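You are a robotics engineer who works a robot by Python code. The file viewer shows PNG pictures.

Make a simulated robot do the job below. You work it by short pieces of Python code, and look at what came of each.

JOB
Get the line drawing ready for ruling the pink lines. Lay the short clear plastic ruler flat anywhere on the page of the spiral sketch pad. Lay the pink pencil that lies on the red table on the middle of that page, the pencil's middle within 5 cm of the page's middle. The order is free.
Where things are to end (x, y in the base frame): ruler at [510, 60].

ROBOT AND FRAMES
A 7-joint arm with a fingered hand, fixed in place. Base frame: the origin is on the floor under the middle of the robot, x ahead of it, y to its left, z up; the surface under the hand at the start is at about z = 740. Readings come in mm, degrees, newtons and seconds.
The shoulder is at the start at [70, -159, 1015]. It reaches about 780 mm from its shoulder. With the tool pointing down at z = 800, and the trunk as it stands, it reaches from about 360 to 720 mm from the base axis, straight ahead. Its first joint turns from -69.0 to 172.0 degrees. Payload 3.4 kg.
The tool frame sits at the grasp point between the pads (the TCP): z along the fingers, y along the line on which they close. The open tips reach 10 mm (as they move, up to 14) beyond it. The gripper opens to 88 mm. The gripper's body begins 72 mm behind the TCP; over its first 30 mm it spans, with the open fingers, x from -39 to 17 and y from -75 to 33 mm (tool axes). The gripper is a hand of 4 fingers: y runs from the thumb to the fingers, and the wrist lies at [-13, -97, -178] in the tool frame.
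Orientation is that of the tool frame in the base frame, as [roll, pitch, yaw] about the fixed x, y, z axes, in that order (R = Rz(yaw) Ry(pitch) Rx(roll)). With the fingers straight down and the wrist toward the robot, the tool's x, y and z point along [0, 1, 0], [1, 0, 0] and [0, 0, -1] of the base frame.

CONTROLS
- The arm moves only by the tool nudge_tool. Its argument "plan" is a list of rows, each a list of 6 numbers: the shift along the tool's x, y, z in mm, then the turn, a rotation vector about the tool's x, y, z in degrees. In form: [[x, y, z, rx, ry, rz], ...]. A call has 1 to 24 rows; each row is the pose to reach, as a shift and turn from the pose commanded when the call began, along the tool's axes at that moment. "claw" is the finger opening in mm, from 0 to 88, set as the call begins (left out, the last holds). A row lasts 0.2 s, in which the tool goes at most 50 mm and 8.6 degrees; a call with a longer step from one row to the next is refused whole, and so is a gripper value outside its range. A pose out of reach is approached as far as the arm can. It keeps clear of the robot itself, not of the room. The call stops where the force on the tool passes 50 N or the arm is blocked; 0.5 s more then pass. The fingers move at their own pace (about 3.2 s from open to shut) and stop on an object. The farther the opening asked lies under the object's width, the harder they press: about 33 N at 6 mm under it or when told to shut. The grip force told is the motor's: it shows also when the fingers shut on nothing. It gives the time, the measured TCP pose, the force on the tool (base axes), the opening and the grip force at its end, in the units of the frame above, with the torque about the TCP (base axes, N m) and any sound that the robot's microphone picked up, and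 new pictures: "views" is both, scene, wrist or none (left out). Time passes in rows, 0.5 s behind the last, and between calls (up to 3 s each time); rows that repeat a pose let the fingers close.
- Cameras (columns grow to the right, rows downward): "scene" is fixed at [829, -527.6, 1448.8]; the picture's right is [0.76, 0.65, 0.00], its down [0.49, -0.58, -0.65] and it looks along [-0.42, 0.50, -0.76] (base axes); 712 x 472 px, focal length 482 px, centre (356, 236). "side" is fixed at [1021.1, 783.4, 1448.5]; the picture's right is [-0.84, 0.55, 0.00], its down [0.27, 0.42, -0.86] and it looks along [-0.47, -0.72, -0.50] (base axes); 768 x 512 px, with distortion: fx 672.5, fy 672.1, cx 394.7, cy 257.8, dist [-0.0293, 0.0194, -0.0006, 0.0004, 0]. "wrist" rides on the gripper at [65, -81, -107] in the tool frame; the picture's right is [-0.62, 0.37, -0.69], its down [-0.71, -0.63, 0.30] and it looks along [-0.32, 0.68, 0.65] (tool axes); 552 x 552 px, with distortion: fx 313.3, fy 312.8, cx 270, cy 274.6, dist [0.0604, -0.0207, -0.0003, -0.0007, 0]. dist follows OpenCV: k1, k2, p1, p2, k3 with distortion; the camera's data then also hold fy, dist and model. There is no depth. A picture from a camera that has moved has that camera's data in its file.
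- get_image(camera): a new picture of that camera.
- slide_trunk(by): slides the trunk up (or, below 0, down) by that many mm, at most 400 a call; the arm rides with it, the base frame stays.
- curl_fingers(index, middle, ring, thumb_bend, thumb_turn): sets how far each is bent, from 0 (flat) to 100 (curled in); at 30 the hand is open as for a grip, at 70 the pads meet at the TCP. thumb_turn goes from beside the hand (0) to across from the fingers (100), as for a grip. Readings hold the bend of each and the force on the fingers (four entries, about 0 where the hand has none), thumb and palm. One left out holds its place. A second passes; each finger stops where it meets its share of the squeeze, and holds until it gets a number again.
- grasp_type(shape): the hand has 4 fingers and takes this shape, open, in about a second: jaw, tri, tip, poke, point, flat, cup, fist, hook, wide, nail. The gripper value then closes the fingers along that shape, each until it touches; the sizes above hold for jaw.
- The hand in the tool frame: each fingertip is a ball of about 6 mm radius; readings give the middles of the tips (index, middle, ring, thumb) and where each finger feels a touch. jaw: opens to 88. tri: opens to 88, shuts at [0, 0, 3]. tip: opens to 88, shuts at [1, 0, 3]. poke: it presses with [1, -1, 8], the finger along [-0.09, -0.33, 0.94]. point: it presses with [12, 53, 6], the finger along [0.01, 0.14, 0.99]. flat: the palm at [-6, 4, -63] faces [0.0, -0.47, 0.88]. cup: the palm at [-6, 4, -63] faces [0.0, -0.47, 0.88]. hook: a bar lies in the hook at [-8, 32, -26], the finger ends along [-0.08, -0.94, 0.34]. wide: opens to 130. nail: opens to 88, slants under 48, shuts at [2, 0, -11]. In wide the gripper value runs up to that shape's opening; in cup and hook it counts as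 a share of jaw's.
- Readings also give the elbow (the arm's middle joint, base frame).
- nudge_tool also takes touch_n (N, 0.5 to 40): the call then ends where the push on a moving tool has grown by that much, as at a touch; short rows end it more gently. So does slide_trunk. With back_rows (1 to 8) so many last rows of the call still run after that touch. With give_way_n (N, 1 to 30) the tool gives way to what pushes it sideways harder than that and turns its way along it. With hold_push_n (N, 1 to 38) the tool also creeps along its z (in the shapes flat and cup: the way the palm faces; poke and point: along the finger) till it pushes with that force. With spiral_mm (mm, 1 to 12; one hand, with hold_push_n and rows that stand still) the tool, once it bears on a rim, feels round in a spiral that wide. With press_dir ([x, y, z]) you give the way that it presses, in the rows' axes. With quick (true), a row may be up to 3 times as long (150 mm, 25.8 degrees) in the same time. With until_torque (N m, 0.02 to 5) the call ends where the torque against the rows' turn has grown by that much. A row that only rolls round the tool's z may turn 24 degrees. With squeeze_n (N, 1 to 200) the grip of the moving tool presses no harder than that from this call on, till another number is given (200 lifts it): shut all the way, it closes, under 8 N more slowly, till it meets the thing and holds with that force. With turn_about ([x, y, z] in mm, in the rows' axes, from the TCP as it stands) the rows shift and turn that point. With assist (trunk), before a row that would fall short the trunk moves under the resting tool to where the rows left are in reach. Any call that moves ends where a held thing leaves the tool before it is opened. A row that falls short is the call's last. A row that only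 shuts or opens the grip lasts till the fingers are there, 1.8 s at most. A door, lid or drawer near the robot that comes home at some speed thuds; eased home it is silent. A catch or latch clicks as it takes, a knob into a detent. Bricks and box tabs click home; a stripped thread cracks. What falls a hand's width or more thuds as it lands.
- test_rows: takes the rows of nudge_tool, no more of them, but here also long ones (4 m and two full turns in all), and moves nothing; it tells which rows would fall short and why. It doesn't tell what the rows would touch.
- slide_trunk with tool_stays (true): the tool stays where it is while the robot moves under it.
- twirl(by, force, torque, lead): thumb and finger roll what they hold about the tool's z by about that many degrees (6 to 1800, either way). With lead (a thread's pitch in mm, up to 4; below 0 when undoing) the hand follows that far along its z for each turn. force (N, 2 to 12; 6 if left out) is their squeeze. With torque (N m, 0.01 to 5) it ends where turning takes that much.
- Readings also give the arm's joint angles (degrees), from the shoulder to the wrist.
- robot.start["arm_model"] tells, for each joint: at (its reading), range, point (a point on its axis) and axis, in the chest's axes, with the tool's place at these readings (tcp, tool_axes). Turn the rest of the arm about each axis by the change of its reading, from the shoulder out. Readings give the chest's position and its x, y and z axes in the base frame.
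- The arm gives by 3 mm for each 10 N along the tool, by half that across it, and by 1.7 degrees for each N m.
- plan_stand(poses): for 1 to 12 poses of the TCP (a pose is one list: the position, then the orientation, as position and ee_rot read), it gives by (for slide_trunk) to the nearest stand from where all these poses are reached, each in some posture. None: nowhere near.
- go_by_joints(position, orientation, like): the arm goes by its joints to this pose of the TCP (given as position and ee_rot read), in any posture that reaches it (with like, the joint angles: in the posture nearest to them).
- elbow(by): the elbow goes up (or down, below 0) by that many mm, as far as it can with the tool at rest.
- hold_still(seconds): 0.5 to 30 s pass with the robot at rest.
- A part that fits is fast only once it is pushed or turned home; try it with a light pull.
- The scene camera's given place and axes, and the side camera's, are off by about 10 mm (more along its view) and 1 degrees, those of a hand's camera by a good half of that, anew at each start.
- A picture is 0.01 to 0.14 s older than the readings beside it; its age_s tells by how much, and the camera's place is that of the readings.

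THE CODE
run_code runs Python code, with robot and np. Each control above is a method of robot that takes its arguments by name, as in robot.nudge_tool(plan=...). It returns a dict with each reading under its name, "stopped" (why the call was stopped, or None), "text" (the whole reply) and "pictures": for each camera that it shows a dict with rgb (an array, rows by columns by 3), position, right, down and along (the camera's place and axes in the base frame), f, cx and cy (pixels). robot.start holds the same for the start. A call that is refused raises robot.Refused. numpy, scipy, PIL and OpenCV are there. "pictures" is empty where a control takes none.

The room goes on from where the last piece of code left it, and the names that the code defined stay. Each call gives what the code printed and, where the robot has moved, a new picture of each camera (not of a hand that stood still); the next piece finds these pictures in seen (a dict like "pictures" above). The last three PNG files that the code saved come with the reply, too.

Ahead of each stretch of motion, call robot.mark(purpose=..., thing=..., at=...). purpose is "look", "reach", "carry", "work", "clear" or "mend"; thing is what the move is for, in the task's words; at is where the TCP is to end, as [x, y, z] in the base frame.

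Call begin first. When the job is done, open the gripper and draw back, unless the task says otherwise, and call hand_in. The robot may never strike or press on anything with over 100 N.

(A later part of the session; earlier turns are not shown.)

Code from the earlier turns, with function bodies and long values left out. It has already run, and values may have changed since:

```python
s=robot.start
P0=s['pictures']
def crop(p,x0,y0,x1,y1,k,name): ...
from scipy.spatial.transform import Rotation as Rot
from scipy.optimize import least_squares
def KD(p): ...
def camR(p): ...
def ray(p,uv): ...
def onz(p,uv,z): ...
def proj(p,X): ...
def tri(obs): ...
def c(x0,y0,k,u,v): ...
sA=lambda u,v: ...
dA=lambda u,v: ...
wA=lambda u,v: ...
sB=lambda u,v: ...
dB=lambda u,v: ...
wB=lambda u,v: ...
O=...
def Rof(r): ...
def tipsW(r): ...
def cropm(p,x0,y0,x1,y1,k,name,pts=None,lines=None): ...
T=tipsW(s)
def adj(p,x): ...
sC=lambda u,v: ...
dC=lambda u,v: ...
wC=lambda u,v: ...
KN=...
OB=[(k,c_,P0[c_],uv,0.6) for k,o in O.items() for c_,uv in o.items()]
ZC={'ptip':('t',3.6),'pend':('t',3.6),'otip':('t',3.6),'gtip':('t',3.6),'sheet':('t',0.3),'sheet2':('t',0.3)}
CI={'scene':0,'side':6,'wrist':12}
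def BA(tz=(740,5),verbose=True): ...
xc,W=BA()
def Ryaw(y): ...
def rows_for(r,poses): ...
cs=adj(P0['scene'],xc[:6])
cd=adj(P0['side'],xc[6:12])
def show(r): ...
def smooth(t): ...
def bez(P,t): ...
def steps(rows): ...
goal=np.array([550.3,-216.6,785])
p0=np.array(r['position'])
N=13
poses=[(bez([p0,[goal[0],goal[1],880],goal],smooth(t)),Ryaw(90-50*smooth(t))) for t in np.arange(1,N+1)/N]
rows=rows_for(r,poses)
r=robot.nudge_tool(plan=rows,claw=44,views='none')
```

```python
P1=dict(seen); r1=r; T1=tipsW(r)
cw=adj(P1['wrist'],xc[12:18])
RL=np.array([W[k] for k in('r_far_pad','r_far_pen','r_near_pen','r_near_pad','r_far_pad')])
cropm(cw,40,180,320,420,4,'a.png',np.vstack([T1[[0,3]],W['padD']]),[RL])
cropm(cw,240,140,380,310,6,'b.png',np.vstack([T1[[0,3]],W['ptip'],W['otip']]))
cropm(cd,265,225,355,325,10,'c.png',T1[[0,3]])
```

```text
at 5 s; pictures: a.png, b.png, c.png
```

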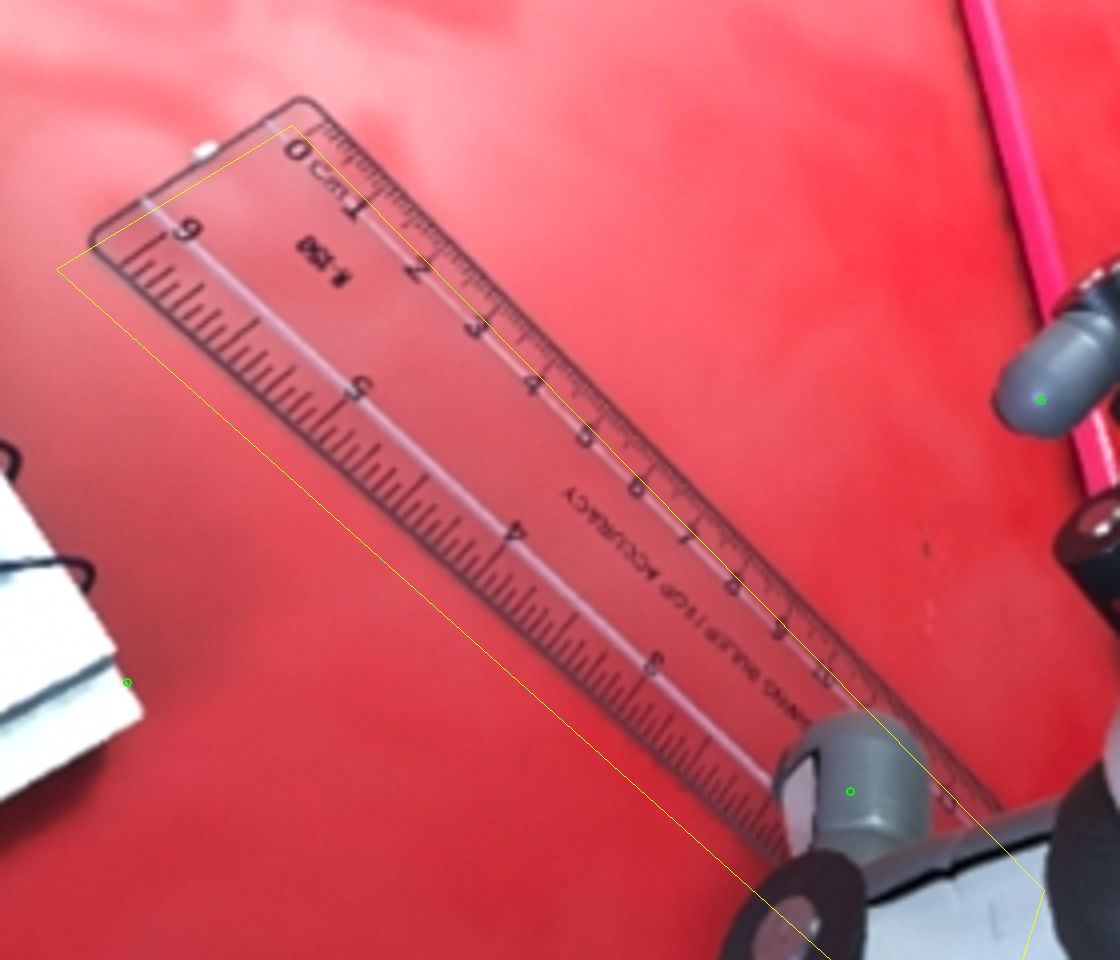

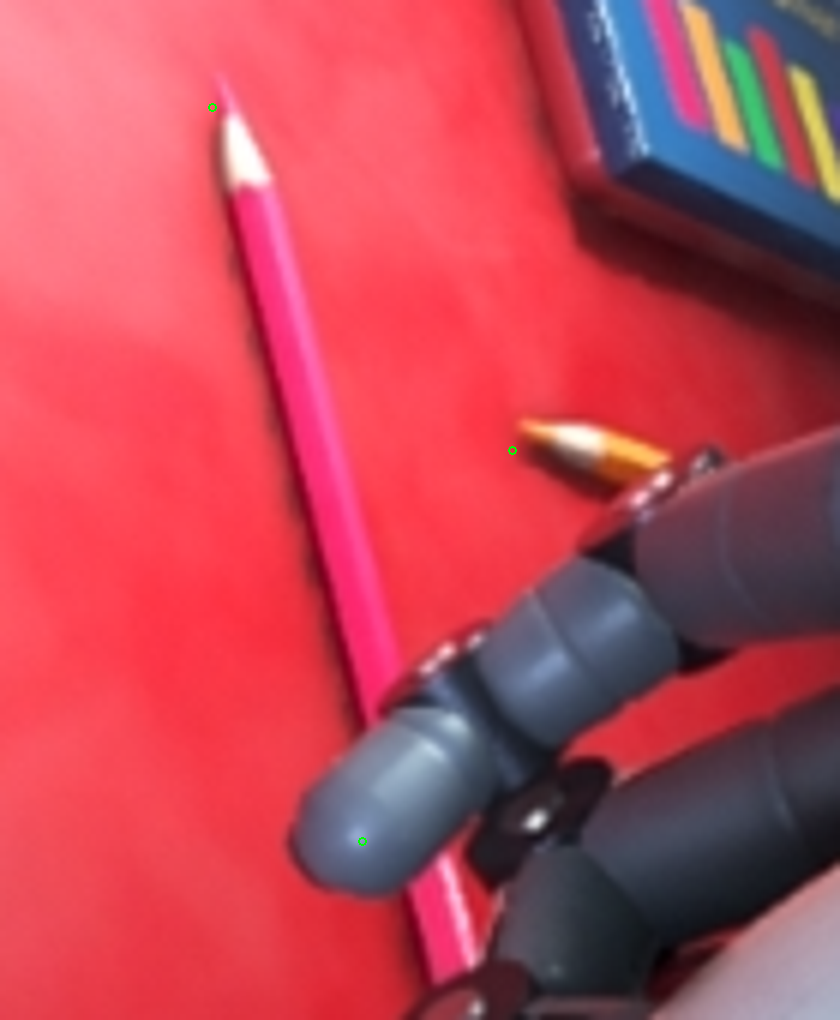

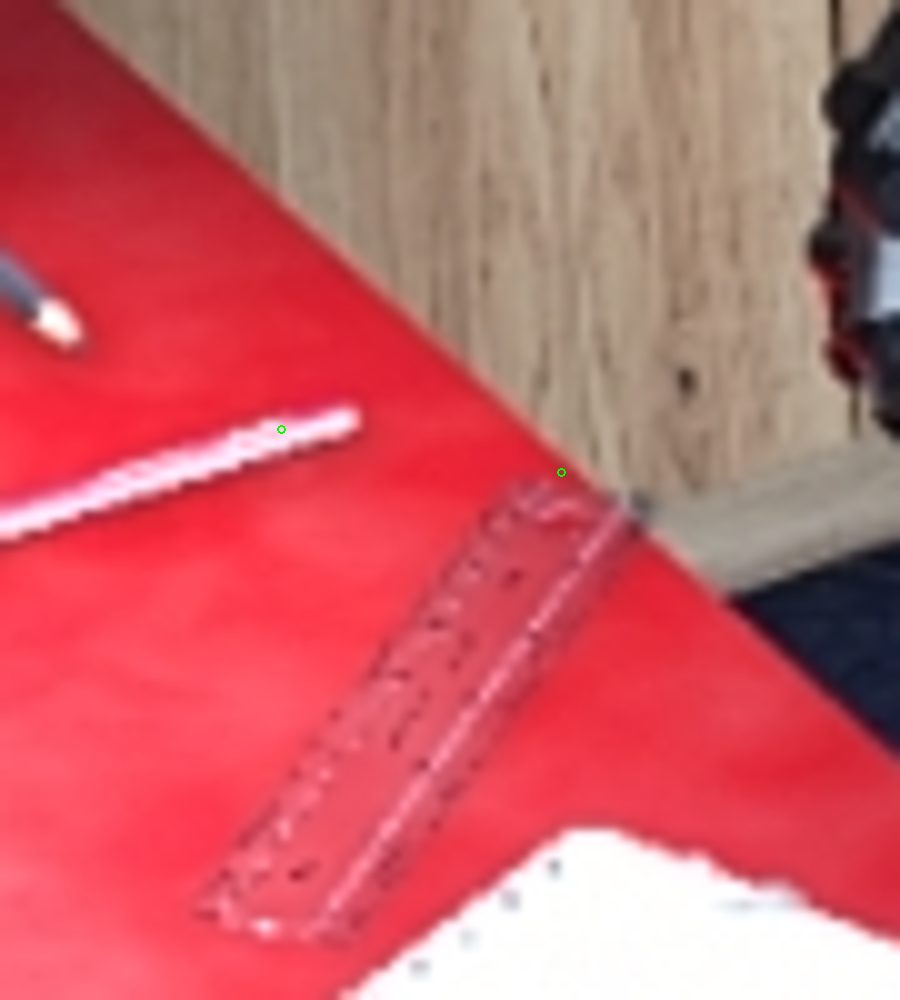

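```python
w1=lambda u,v:c(40,180,4,u,v); w2=lambda u,v:c(240,140,6,u,v)
pw=P1['wrist']
OB+=[('r_far_pad','wrist',pw,w1(82,242),.6),('r_far_pen','wrist',pw,w1(305,91),.6),('padD','wrist',pw,w1(116,654),1.0),('ptip','wrist',pw,w2(217,72),.6),('otip','wrist',pw,w2(516,424),.6),
 ('glint','wrist',pw,w1(206,151),.6),('glint','wrist',P0['wrist'],wA(394,183),.6),('glint','scene',P0['scene'],sA(767,252),.6),('glint','side',P0['side'],dA(640,544),.6)]
ZC['glint']=('t',1.5)
KN+=[('wrist',pw,T1[0],w2(360,835),1.0),('wrist',pw,T1[3],w1(868,772),2)]
xc,W=BA()
cw=adj(pw,xc[12:18]);cs=adj(P1['scene'],xc[:6]);cd=adj(P1['side'],xc[6:12])
RL=np.array([W[k] for k in('r_far_pad','r_far_pen','r_near_pen','r_near_pad','r_far_pad')])
cropm(cw,40,180,320,420,4,'a.png',np.vstack([T1[[0,3]],W['padD']]),[RL])
cropm(cs,295,265,405,345,10,'b.png',T1[[0,3]])
cropm(cd,265,225,355,325,10,'c.png',T1[[0,3]])
z=xc[18]+1
E1=[onz(cw,w1(*q),z) for q in [(120,272),(770,858)]];E2=[onz(cw,w1(*q),z) for q in [(329,115),(1000,806)]]
for E in(E1,E2): d=E[0]-E[1];print(E,np.degrees(np.arctan2(d[1],d[0])))
print([onz(cw,w1(*q),z) for q in [(120,267),(306,425),(477,580),(627,722)]])
```

```text
cams [[7.76, -1.13, 3.54, -0.3, -0.1, 0.93], [6.24, 2.04, 10.71, 0.46, 0.17, 0.14], [-1.26, 6.42, 5.49, 0.51, 0.22, -0.86]] table 741.8905466486638 1.1913224372857516 pad 751.8540565396892
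axis_end [567.2  92.1 751.9] [0.9 0.7 1.2]
blue_end [528.6  -6.5 751.5] [0.7 0.9 1.3]
cross [596.7  22.9 751.9] [0.9 0.8 1.2]
glint [ 615.8 -165.8  743.3] [0.6 0.9 1.2]
gtip [ 555.5 -371.2  745.6] [1.1 1.8 1.3]
otip [ 651.1 -374.1  745.6] [1.  1.6 1.3]
padA [751.9 -66.5 752.2] [1.1 1.2 1.2]
padB [635.5 204.6 751.9] [1.2 1.  1.2]
padC [441.1 120.3 752. ] [1.4 1.3 1.2]
padD [ 559.8 -150.5  751.6] [0.5 0.8 1.2]
pend [ 521.6 -317.8  745.4] [1.1 1.6 1.3]
ptip [ 696.6 -317.2  745.8] [1.1 1.5 1.2]
r_far_pad [ 604.2 -153.2  742.5] [0.6 0.8 1.2]
r_far_pen [ 625.7 -177.9  743. ] [0.7 0.9 1.2]
r_near_pad [ 482.9 -256.7  743. ] [1.1 1.5 1.3]
r_near_pen [ 504.1 -280.6  743. ] [1.1 1.6 1.3]
red_end [665.7  52.2 751.9] [1.  0.9 1.2]
sheet [756.1 272.4 742. ] [1.7 1.4 1.3]
sheet2 [548.6 256.9 742.1] [1.5 1.4 1.3]
[('r_far_pad', 'wrist', array([0.7, 1. ])), ('padD', 'scene', array([ 1.2, -1.5])), ('blue_end', 'side', array([ 1.8, -0.9])), ('padD', 'wrist', array([ 0.9, -0.4])), ('tip', 'wrist', array([ 0.6, -1.2])), ('tip', 'wrist', array([ 1. , -6.9])), ('tip', 'wrist', array([-3.8,  2.6]))]
[array([ 600.7, -156.3,  742.9]), array([ 520.7, -224.9,  742.9])] 40.615212427239115
[array([ 623. , -180.4,  742.9]), array([ 515.7, -271.9,  742.9])] 40.44575741586309
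[array([ 601.3, -156.3,  742.9]), array([ 583.2, -172.6,  742.9]), array([ 563.1, -189.8,  742.9]), array([ 542.6, -206.7,  742.9])]
at 5 s; pictures: a.png, b.png, c.png
```

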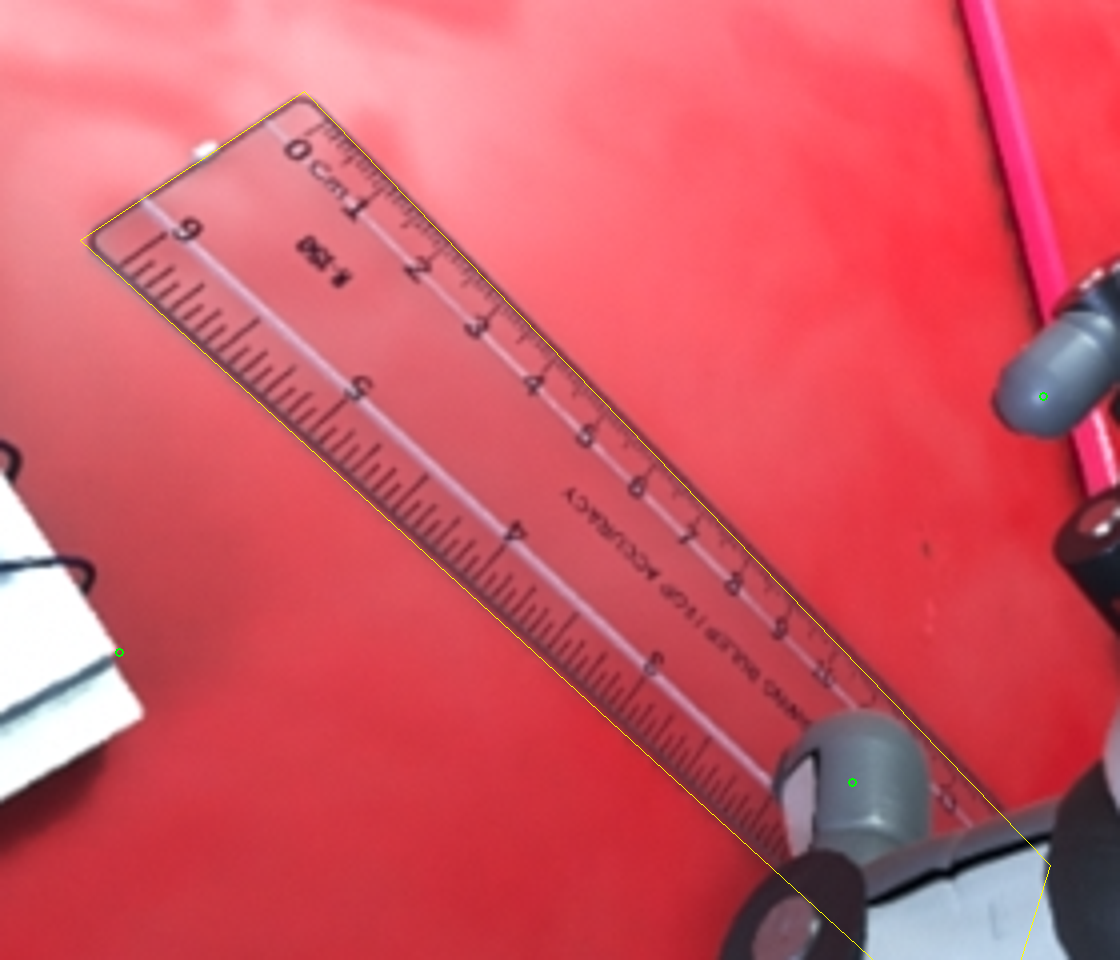

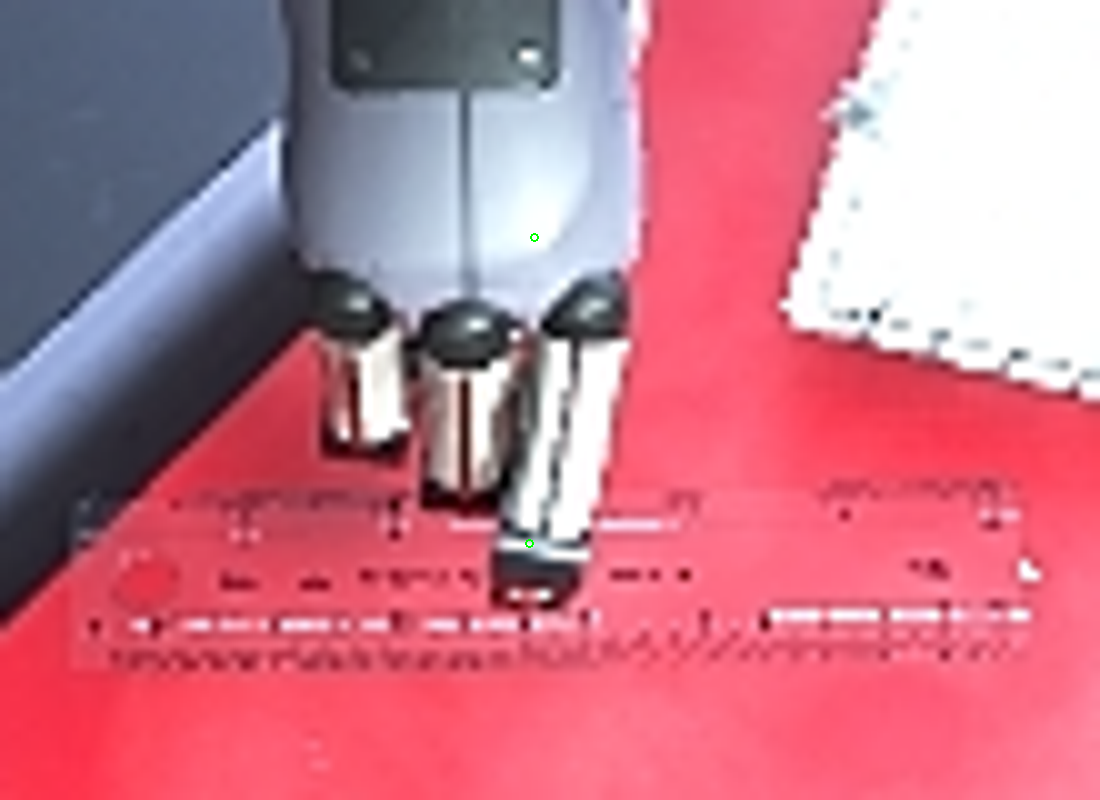

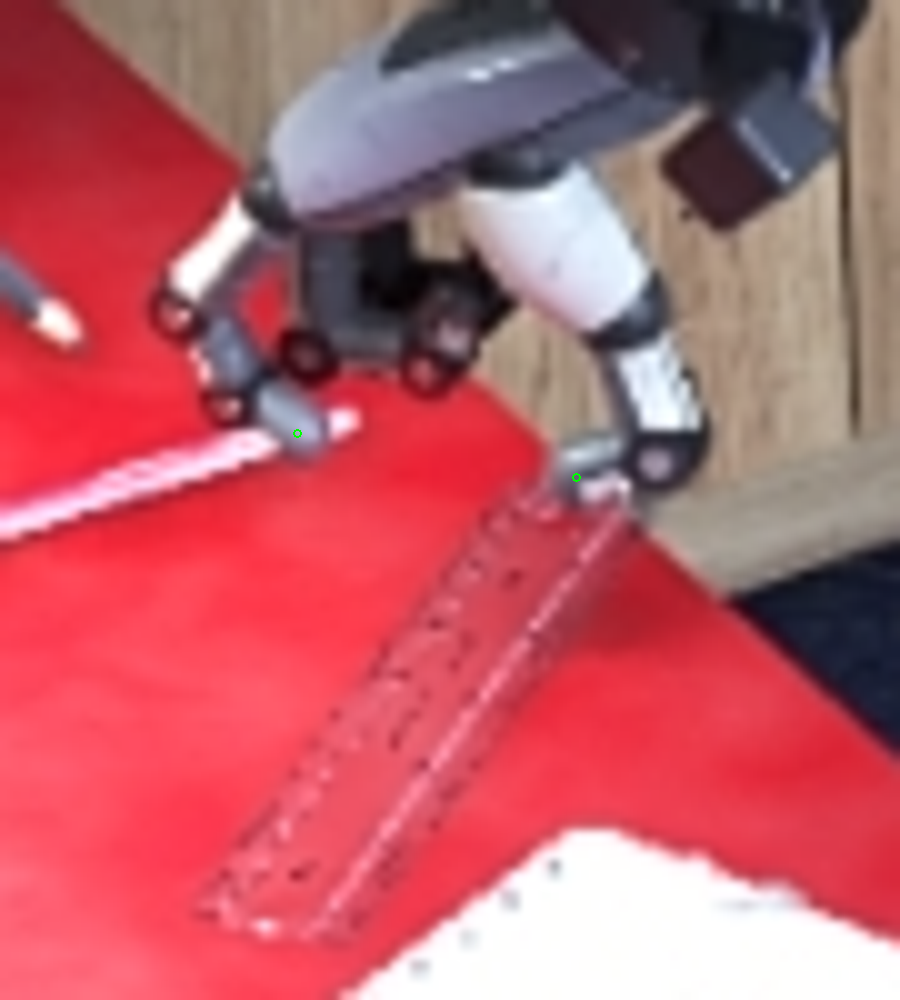

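```python
RC=RL[:4].mean(0);print(RC)
g=np.array([RC[0]+0.2,RC[1]+0.1,744.0])
robot.mark(purpose='reach',thing='short clear plastic ruler',at=[float(g[0]),float(g[1]),738.0])
p0=np.array(r['position']);N=5
poses=[(bez([p0,[g[0],g[1],770],g],smooth(t)),Ryaw(40+0.4*t)) for t in np.arange(1,N+1)/N]
r=robot.nudge_tool(plan=rows_for(r,poses)); show(r)
```

```text
[ 554.2 -217.1  742.8]
{'stopped': None, 't': 6.0, 'position': [553.2, -218.2, 744.0], 'ee_rot': [179.7, 0.0, 40.4], 'wrist_force': [-0.9, -0.4, 0.9], 'grip_width': 43.4, 'grasp_force': 0.0, 'finger forces': [0.0, 0.0, 0.1, 0.0, 0.0, 0.0], 'fingertips': [[-0.5, 28.3, -10.7], [-7.4, -3.1, -40.0], [-21.5, -6.2, -47.7], [-0.2, -28.5, -10.9]], 'joint angles': [124.7, 16.8, 16.1, 97.4, 81.9, 45.4, -54.8], 'elbow': [309.9, -231.7, 1147.0]}
tips [[571.1, -240.0, 754.8], [545.4, -220.5, 784.0], [532.6, -227.2, 791.7], [534.5, -196.6, 754.8]]
at 6 s; pictures: scene, wrist, side
```

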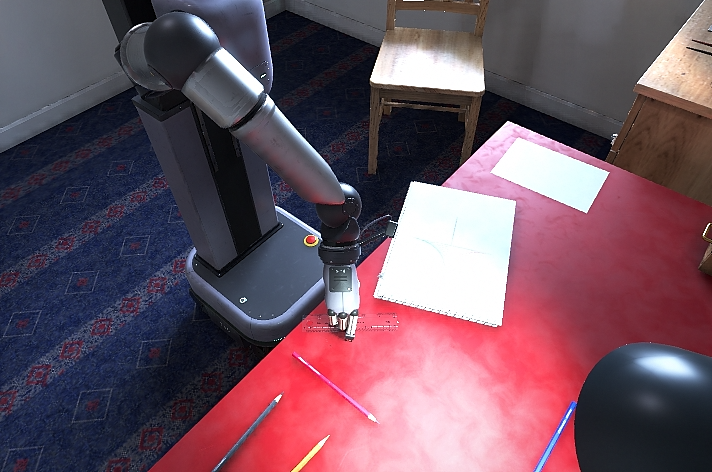

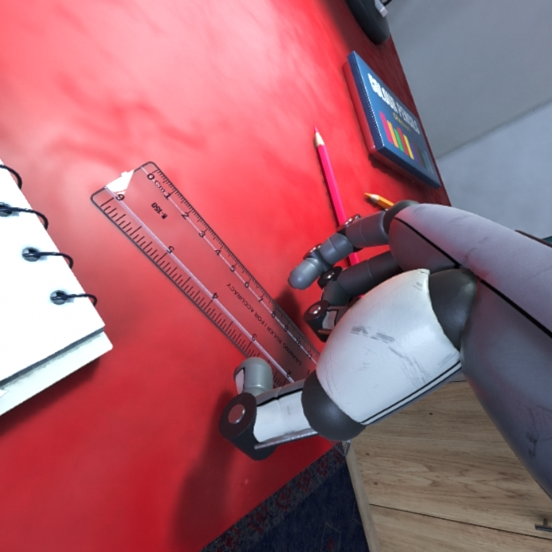

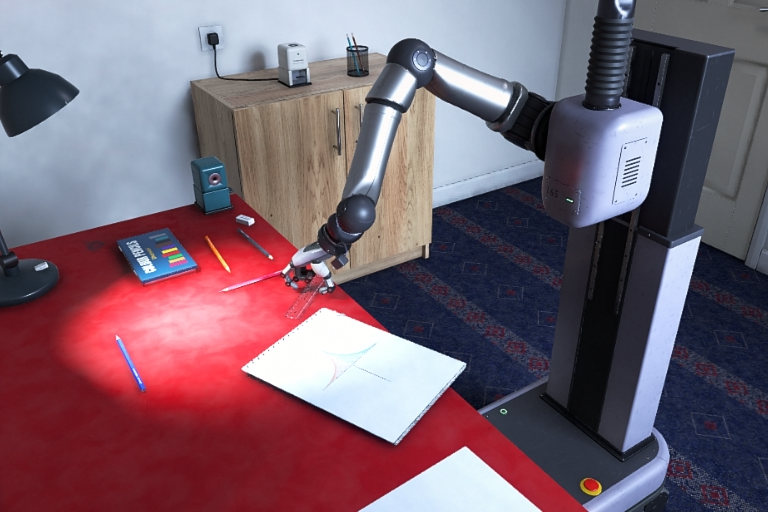

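```python
P2=dict(seen); r2=r; T2=tipsW(r)
cw=adj(P2['wrist'],xc[12:18]);cd=adj(P2['side'],xc[6:12])
F=T2[[0,3]].copy();F[:,2]=xc[18]
cropm(cw,70,140,350,420,4,'a.png',np.vstack([T2[[0,3]],F,RC]),[RL])
cropm(cd,265,240,355,330,10,'c.png',np.vstack([T2[[0,3]],F]),[RL])
gi=robot.get_image(camera='wrist'); print(gi['text']); print(gi['pictures']['wrist']['position'],P2['wrist']['position'])
```

```text
taken
[ 549.3 -113.7  851.3] [ 549.3 -113.7  851.3]
at 6 s; pictures: a.png, c.png
```

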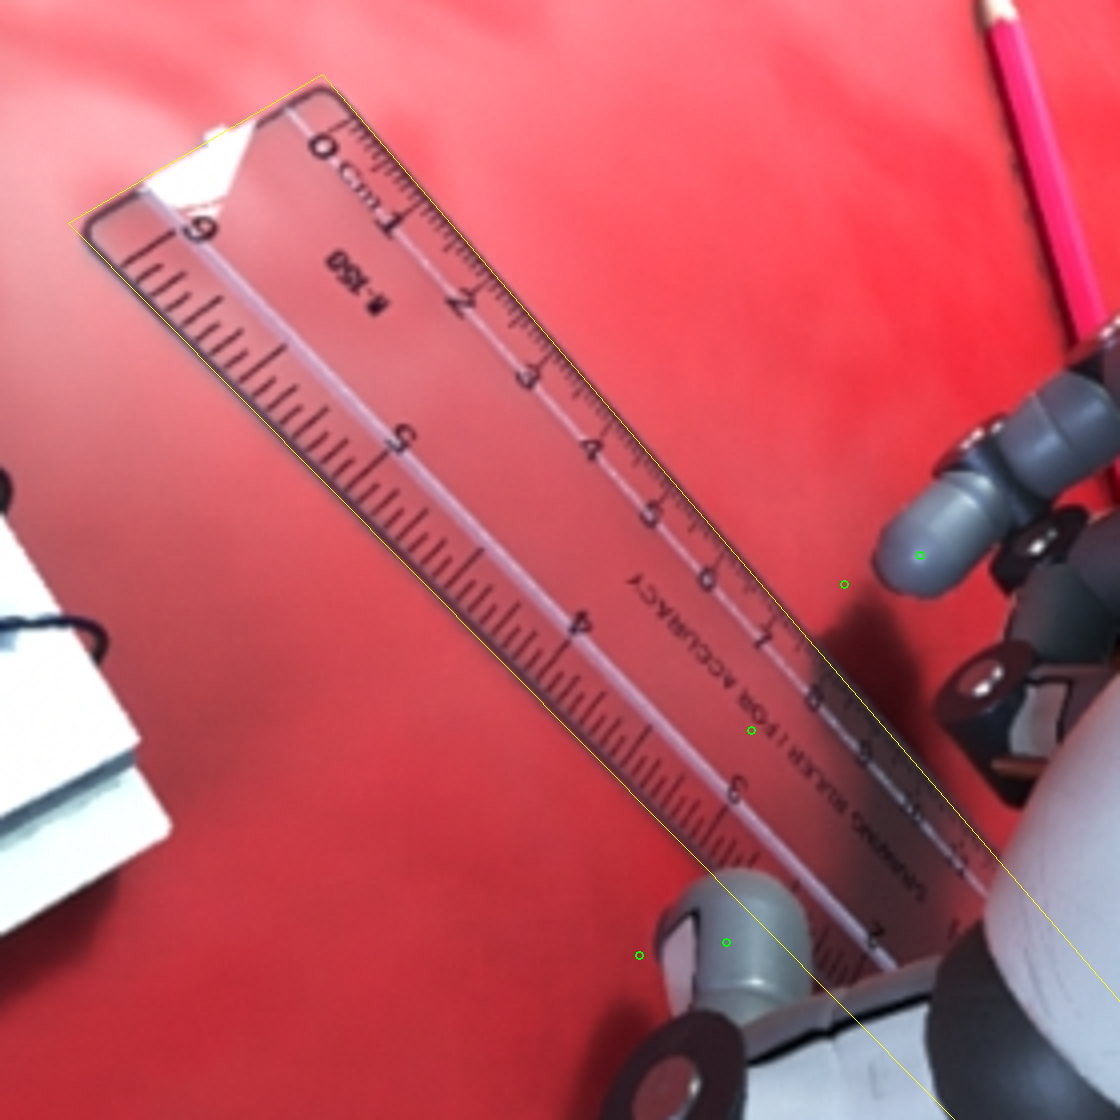

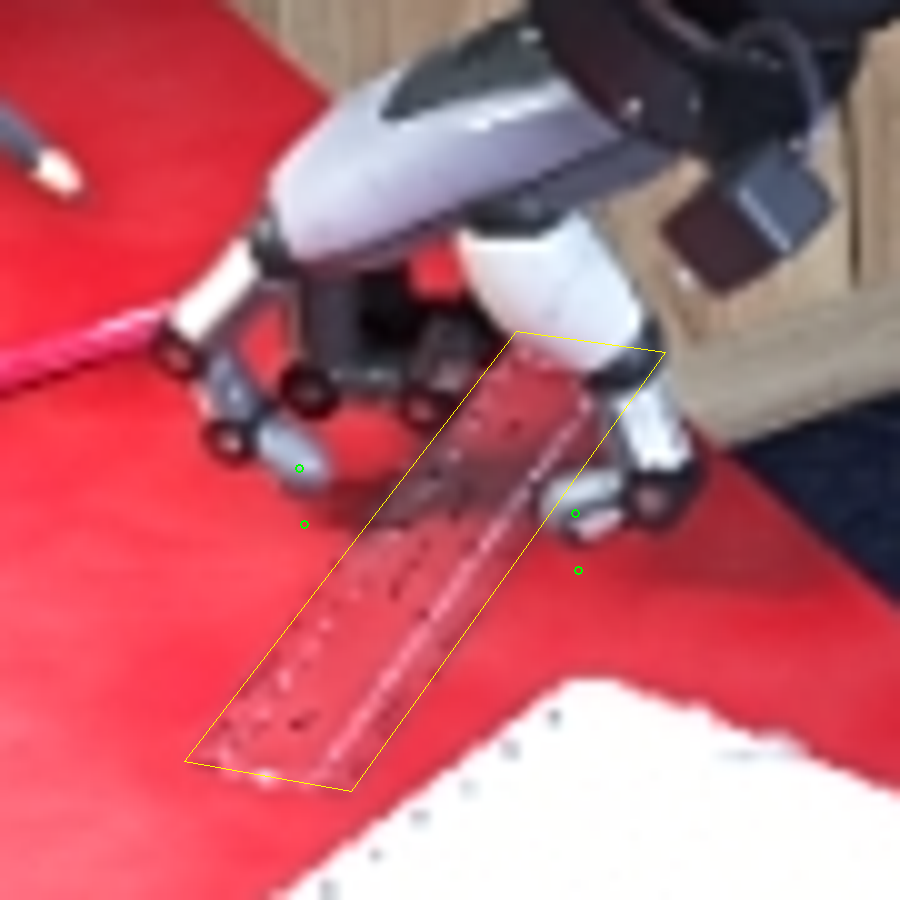

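```python
robot.mark(purpose='reach',thing='short clear plastic ruler',at=[553.6,-217.8,737.0])
r=robot.nudge_tool(plan=[[0.5,0,z,0,0,0] for z in (2.5,4.5,6,7.5,9,10.5,12,13.5)],touch_n=3); show(r)
if r['stopped']:
    r=robot.nudge_tool(plan=[[0,0,0,0,0,0]]*5,claw=0,squeeze_n=5,hold_push_n=3); show(r); print(r['text'])
```

```text
{'stopped': "stopped in row 7: the force on the tool changed by as much as was asked; the commanded pose now lies on the row's line, as far along as the tool got", 't': 7.9, 'position': [553.7, -218.1, 735.8], 'ee_rot': [179.8, 0.0, 40.4], 'wrist_force': [0.5, -0.6, 0.7], 'grip_width': 43.5, 'grasp_force': 0.0, 'finger forces': [0.0, 0.1, 0.1, 0.0, 0.3, 0.1], 'fingertips': [[-0.5, 28.3, -10.7], [-7.4, -3.1, -40.0], [-21.5, -6.2, -47.7], [-0.2, -28.5, -10.9]], 'joint angles': [123.4, 16.5, 16.1, 96.8, 81.3, 45.1, -53.8], 'elbow': [308.8, -232.2, 1138.9]}
tips [[571.6, -239.9, 746.6], [546.0, -220.4, 775.8], [533.2, -227.2, 783.5], [535.1, -196.5, 746.6]]
{'stopped': None, 't': 11.5, 'position': [554.5, -218.7, 734.8], 'ee_rot': [179.7, -0.1, 40.4], 'wrist_force': [0.2, 0.9, 4.1], 'grip_width': 0.2, 'grasp_force': 5.2, 'finger forces': [3.5, 0.1, 0.0, 0.0, 3.1, 0.0], 'fingertips': [[3.2, -0.5, -13.0], [-6.5, -1.9, -48.1], [-20.7, -4.9, -53.8], [2.3, -11.2, -12.7]], 'joint angles': [123.2, 16.5, 16.1, 96.6, 81.0, 44.9, -53.7], 'elbow': [310.2, -230.2, 1140.1]}
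tips [[556.6, -216.2, 747.8], [548.1, -221.3, 782.9], [535.3, -228.2, 788.5], [548.9, -208.6, 747.4]]
t: 11.5
position: [554.5, -218.7, 734.8]
ee_rot: [179.7, -0.1, 40.4]
wrist_force: [0.2, 0.9, 4.1]
mean force: [0.2, -0.22, 3.33]
moment: [0.03, -0.01, -0.03]
grip_width: 0.2
grasp_force: 5.2
shape: nail
bend: [78.0, 100.0, 100.0, 50.0, 100.0]
finger forces: [3.5, 0.1, 0.0, 0.0, 3.1, 0.0]
fingertips: [[3.2, -0.5, -13.0], [-6.5, -1.9, -48.1], [-20.7, -4.9, -53.8], [2.3, -11.2, -12.7]]
touch: [[4.8, 0.3, -8.4], -, -, [2.3, -8.1, -8.9]]
joint angles: [123.2, 16.5, 16.1, 96.6, 81.0, 44.9, -53.7]
elbow: [310.2, -230.2, 1140.1]
joints allow a turn about the tool's z of: [100.0, -170.0]
trunk travel left (down, up): [-637.0, 203.0]
chest position: [0.8, -0.5, 1015.6]
chest axes: [[1.0, 0.0, -0.0002], [0.0, 1.0, 0.0008], [0.0002, -0.0008, 1.0]]
at 12 s; pictures: scene, wrist, side
```

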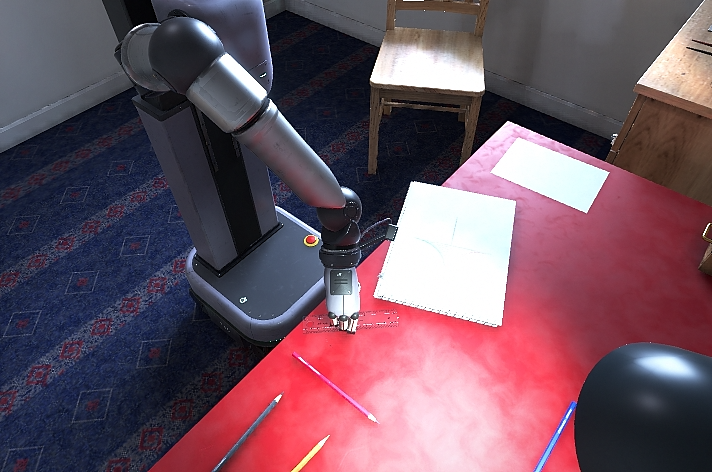

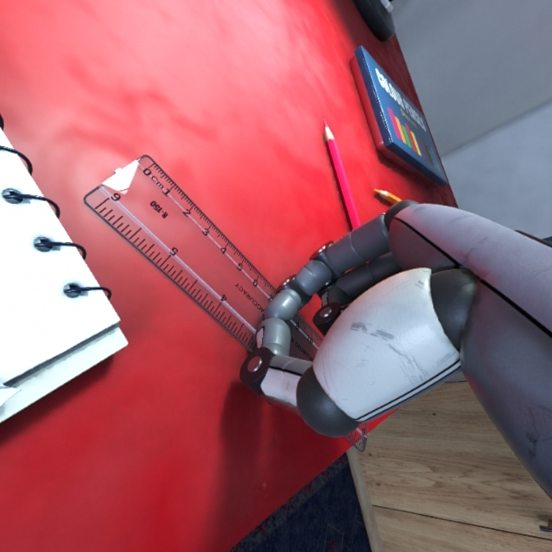

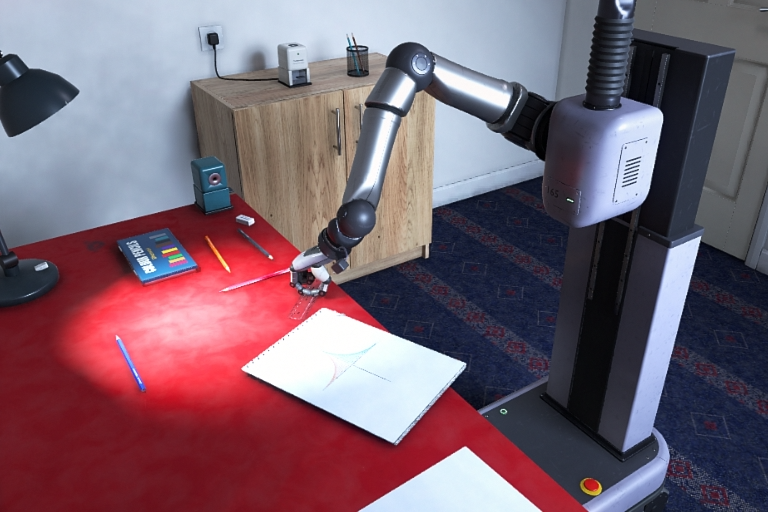

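```python
P3=dict(seen); r3=r; T3=tipsW(r)
cw=adj(P3['wrist'],xc[12:18]);cd=adj(P3['side'],xc[6:12]);cs=adj(P3['scene'],xc[:6])
cropm(cw,70,140,390,460,3,'a.png',None,[RL])
cropm(cw,210,270,340,410,8,'b.png')
cropm(cd,265,240,355,330,10,'c.png',None,[RL])
```

```text
at 12 s; pictures: a.png, b.png, c.png
```

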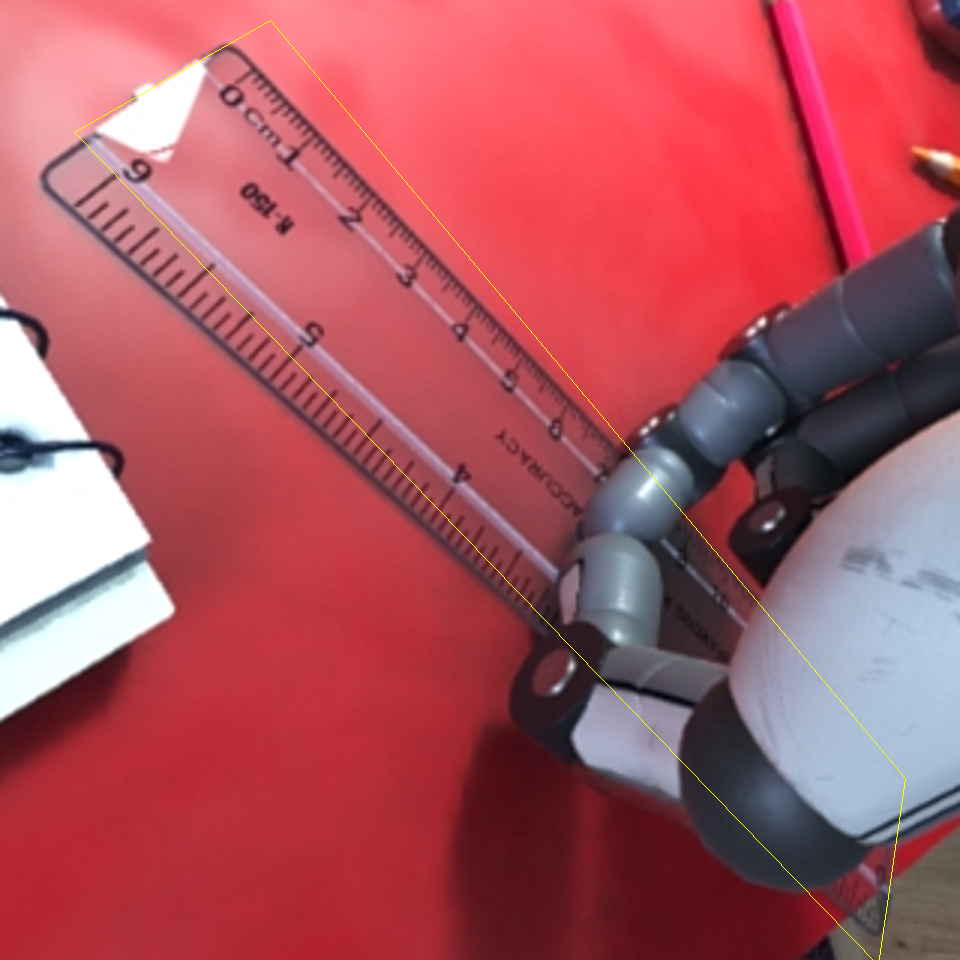

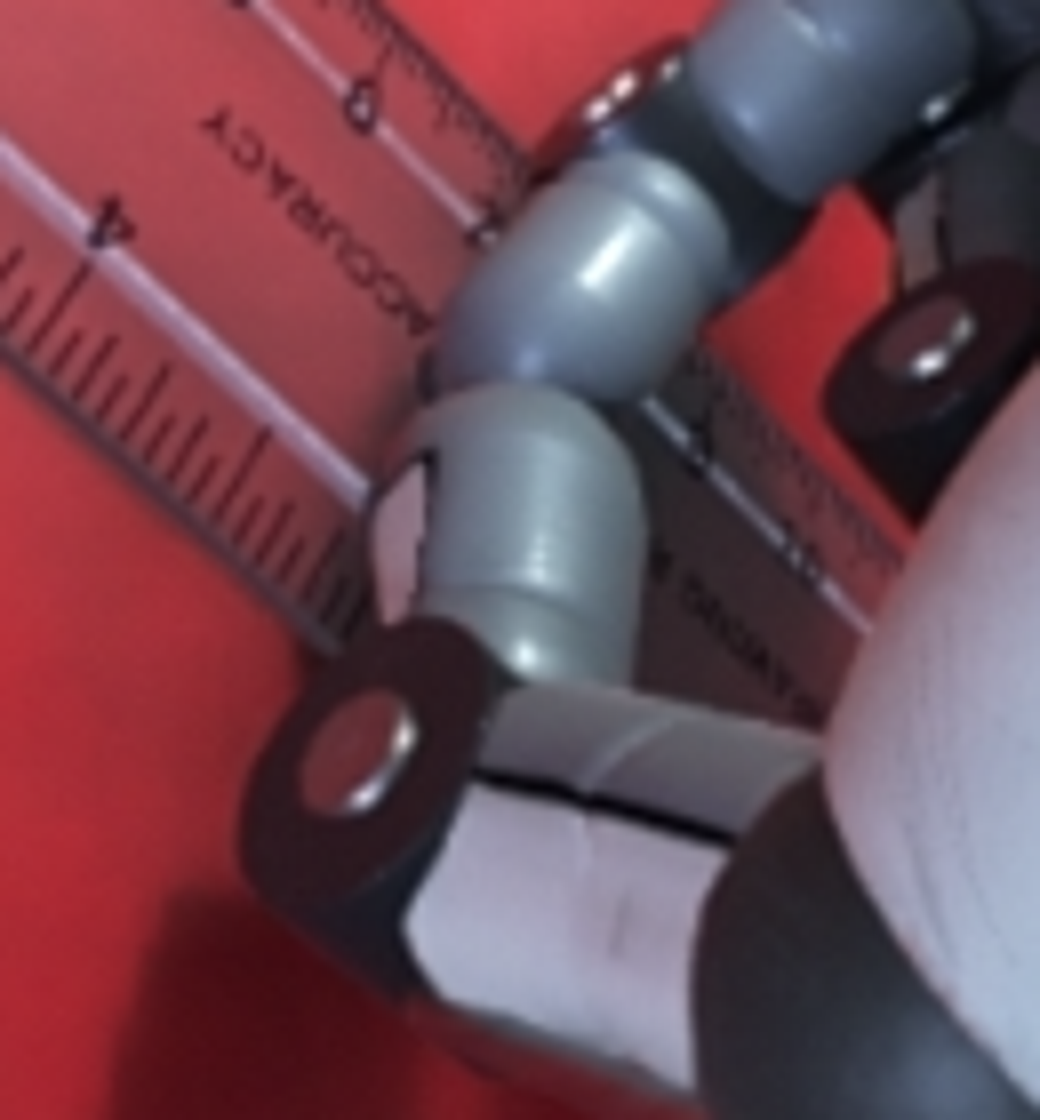

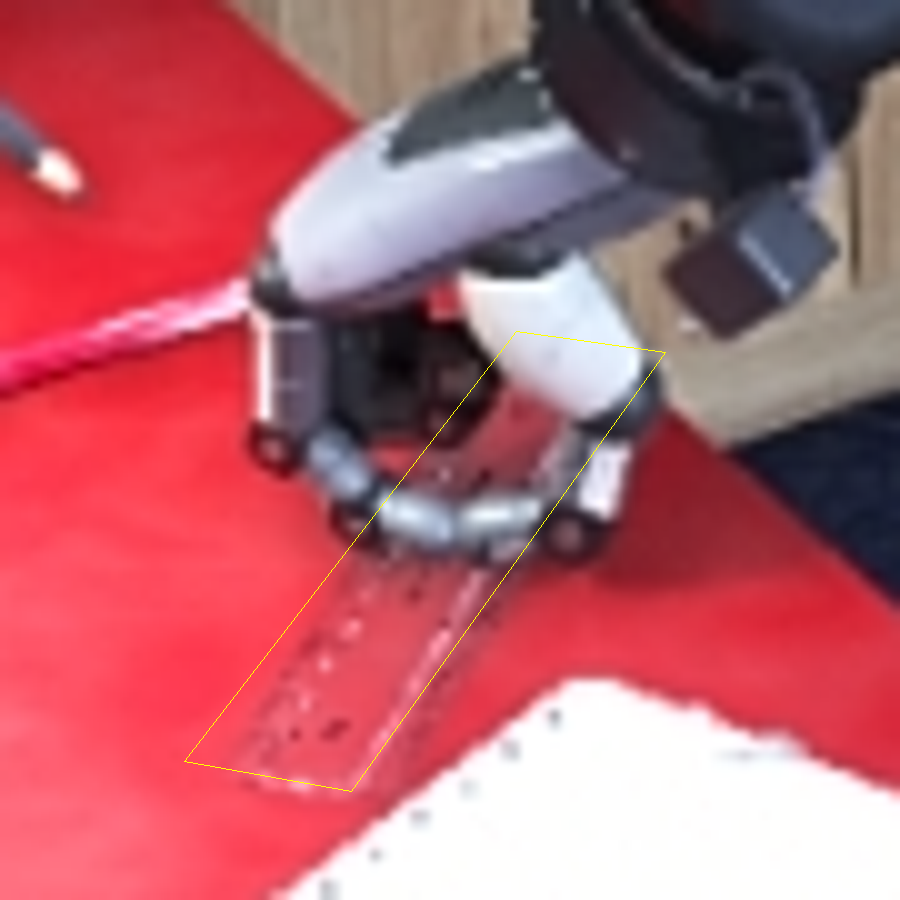

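```python
w3=lambda u,v:c(70,140,4,u,v); w4=lambda u,v:c(70,140,3,u,v); d3=lambda u,v:c(265,240,10,u,v)
pw=P2['wrist']
OB+=[('r_far_pad','wrist',pw,w3(76,230),.7),('r_far_pen','wrist',pw,w3(326,80),.7),('padD','wrist',pw,w3(139,742),1.0)]
KN+=[('side',P2['side'],T2[0],d3(303,466),.6),('side',P2['side'],T2[3],d3(570,510),.6)]
xc,W=BA(tz=(740.3,0.7))
cw=adj(P3['wrist'],xc[12:18]);cd=adj(P3['side'],xc[6:12]);cs=adj(P3['scene'],xc[:6])
z=xc[18]+1
def rpose(cw,e1,e2,end,z):
    E1=[onz(cw,q,z) for q in e1];E2=[onz(cw,q,z) for q in e2];En=onz(cw,end,z)
    ds=[(E[0]-E[1])/np.linalg.norm(E[0]-E[1]) for E in(E1,E2)];d=(ds[0]+ds[1]);d/=np.linalg.norm(d);n=np.array([-d[1],d[0],0])
    a,b=np.mean(E1,0)@n,np.mean(E2,0)@n
    C=n*(a+b)/2+d*(En@d-80);C[2]=z
    print('centre',C,'angles',[round(np.degrees(np.arctan2(v[1],v[0])),1) for v in ds],'width',round(a-b,1));return C,np.degrees(np.arctan2(d[1],d[0]))
RC,RA=rpose(cw,[w4(70,212),w4(540,633)],[w4(250,60),w4(622,452)],w4(215,48),z)
rpose(adj(P2['wrist'],xc[12:18]),[w3(110,270),w3(710,878)],[w3(352,112),w3(990,850)],w3(300,95),z)
cropm(P0['wrist'],170,390,250,470,12,'a.png')
cropm(P2['wrist'],210,340,300,450,9,'b.png')
cropm(P2['wrist'],275,230,355,310,12,'c.png')
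```

```text
cams [[7.97, -1.13, 1.43, -0.35, -0.15, 0.98], [5.55, 0.77, 8.54, 0.38, 0.2, 0.19], [-1.31, 6.19, 6.13, 0.42, 0.22, -0.87]] table 740.8047180805755 0.5662535336899515 pad 750.9831551393985
axis_end [567.5  91.8 751. ] [0.8 0.7 0.8]
blue_end [528.8  -6.9 750.6] [0.7 0.8 0.9]
cross [597.   22.5 751.1] [0.8 0.8 0.8]
glint [ 616.1 -166.4  742.4] [0.5 0.7 0.7]
gtip [ 555.3 -372.5  744.5] [1.1 1.4 0.7]
otip [ 651.3 -375.5  744.6] [0.8 1.2 0.7]
padA [752.4 -67.2 751.3] [1.  1.1 0.8]
padB [635.9 204.3 751. ] [1.1 0.9 0.8]
padC [441.  120.3 751.1] [1.3 1.3 0.8]
padD [ 559.8 -151.   750.7] [0.4 0.7 0.8]
pend [ 521.3 -318.9  744.3] [1.1 1.3 0.7]
ptip [ 696.9 -318.3  744.8] [0.8 1.2 0.7]
r_far_pad [ 604.4 -154.1  741.4] [0.5 0.7 0.7]
r_far_pen [ 625.9 -178.7  741.9] [0.5 0.7 0.7]
r_near_pad [ 482.6 -257.6  741.9] [1.1 1.3 0.7]
r_near_pen [ 503.8 -281.6  741.9] [1.1 1.3 0.7]
red_end [666.1  51.7 751. ] [1.  0.9 0.8]
sheet [756.8 272.1 740.9] [1.6 1.3 0.7]
sheet2 [548.7 257.  741. ] [1.4 1.4 0.7]
[('r_far_pad', 'wrist', array([0.7, 1. ])), ('padD', 'scene', array([ 1.2, -1.6])), ('blue_end', 'side', array([ 1.7, -0.9])), ('padD', 'wrist', array([1.1, 0.2])), ('r_far_pad', 'wrist', array([-1.1, -0.6])), ('tip', 'scene', array([ 0.6, -1. ])), ('tip', 'scene', array([-0.9, -0.7])), ('tip', 'wrist', array([ 0.8, -1.3])), ('tip', 'wrist', array([ 0.8, -5.9])), ('tip', 'wrist', array([ 1.2, -0.2])), ('tip', 'wrist', array([-3.7,  3.2]))]
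centre [ 553.2 -216.8  741.8] angles [np.float64(44.2), np.float64(44.6)] width 33.4
centre [ 553.9 -217.8  741.8] angles [np.float64(40.1), np.float64(40.3)] width 33.4
at 12 s; pictures: a.png, b.png, c.png
```

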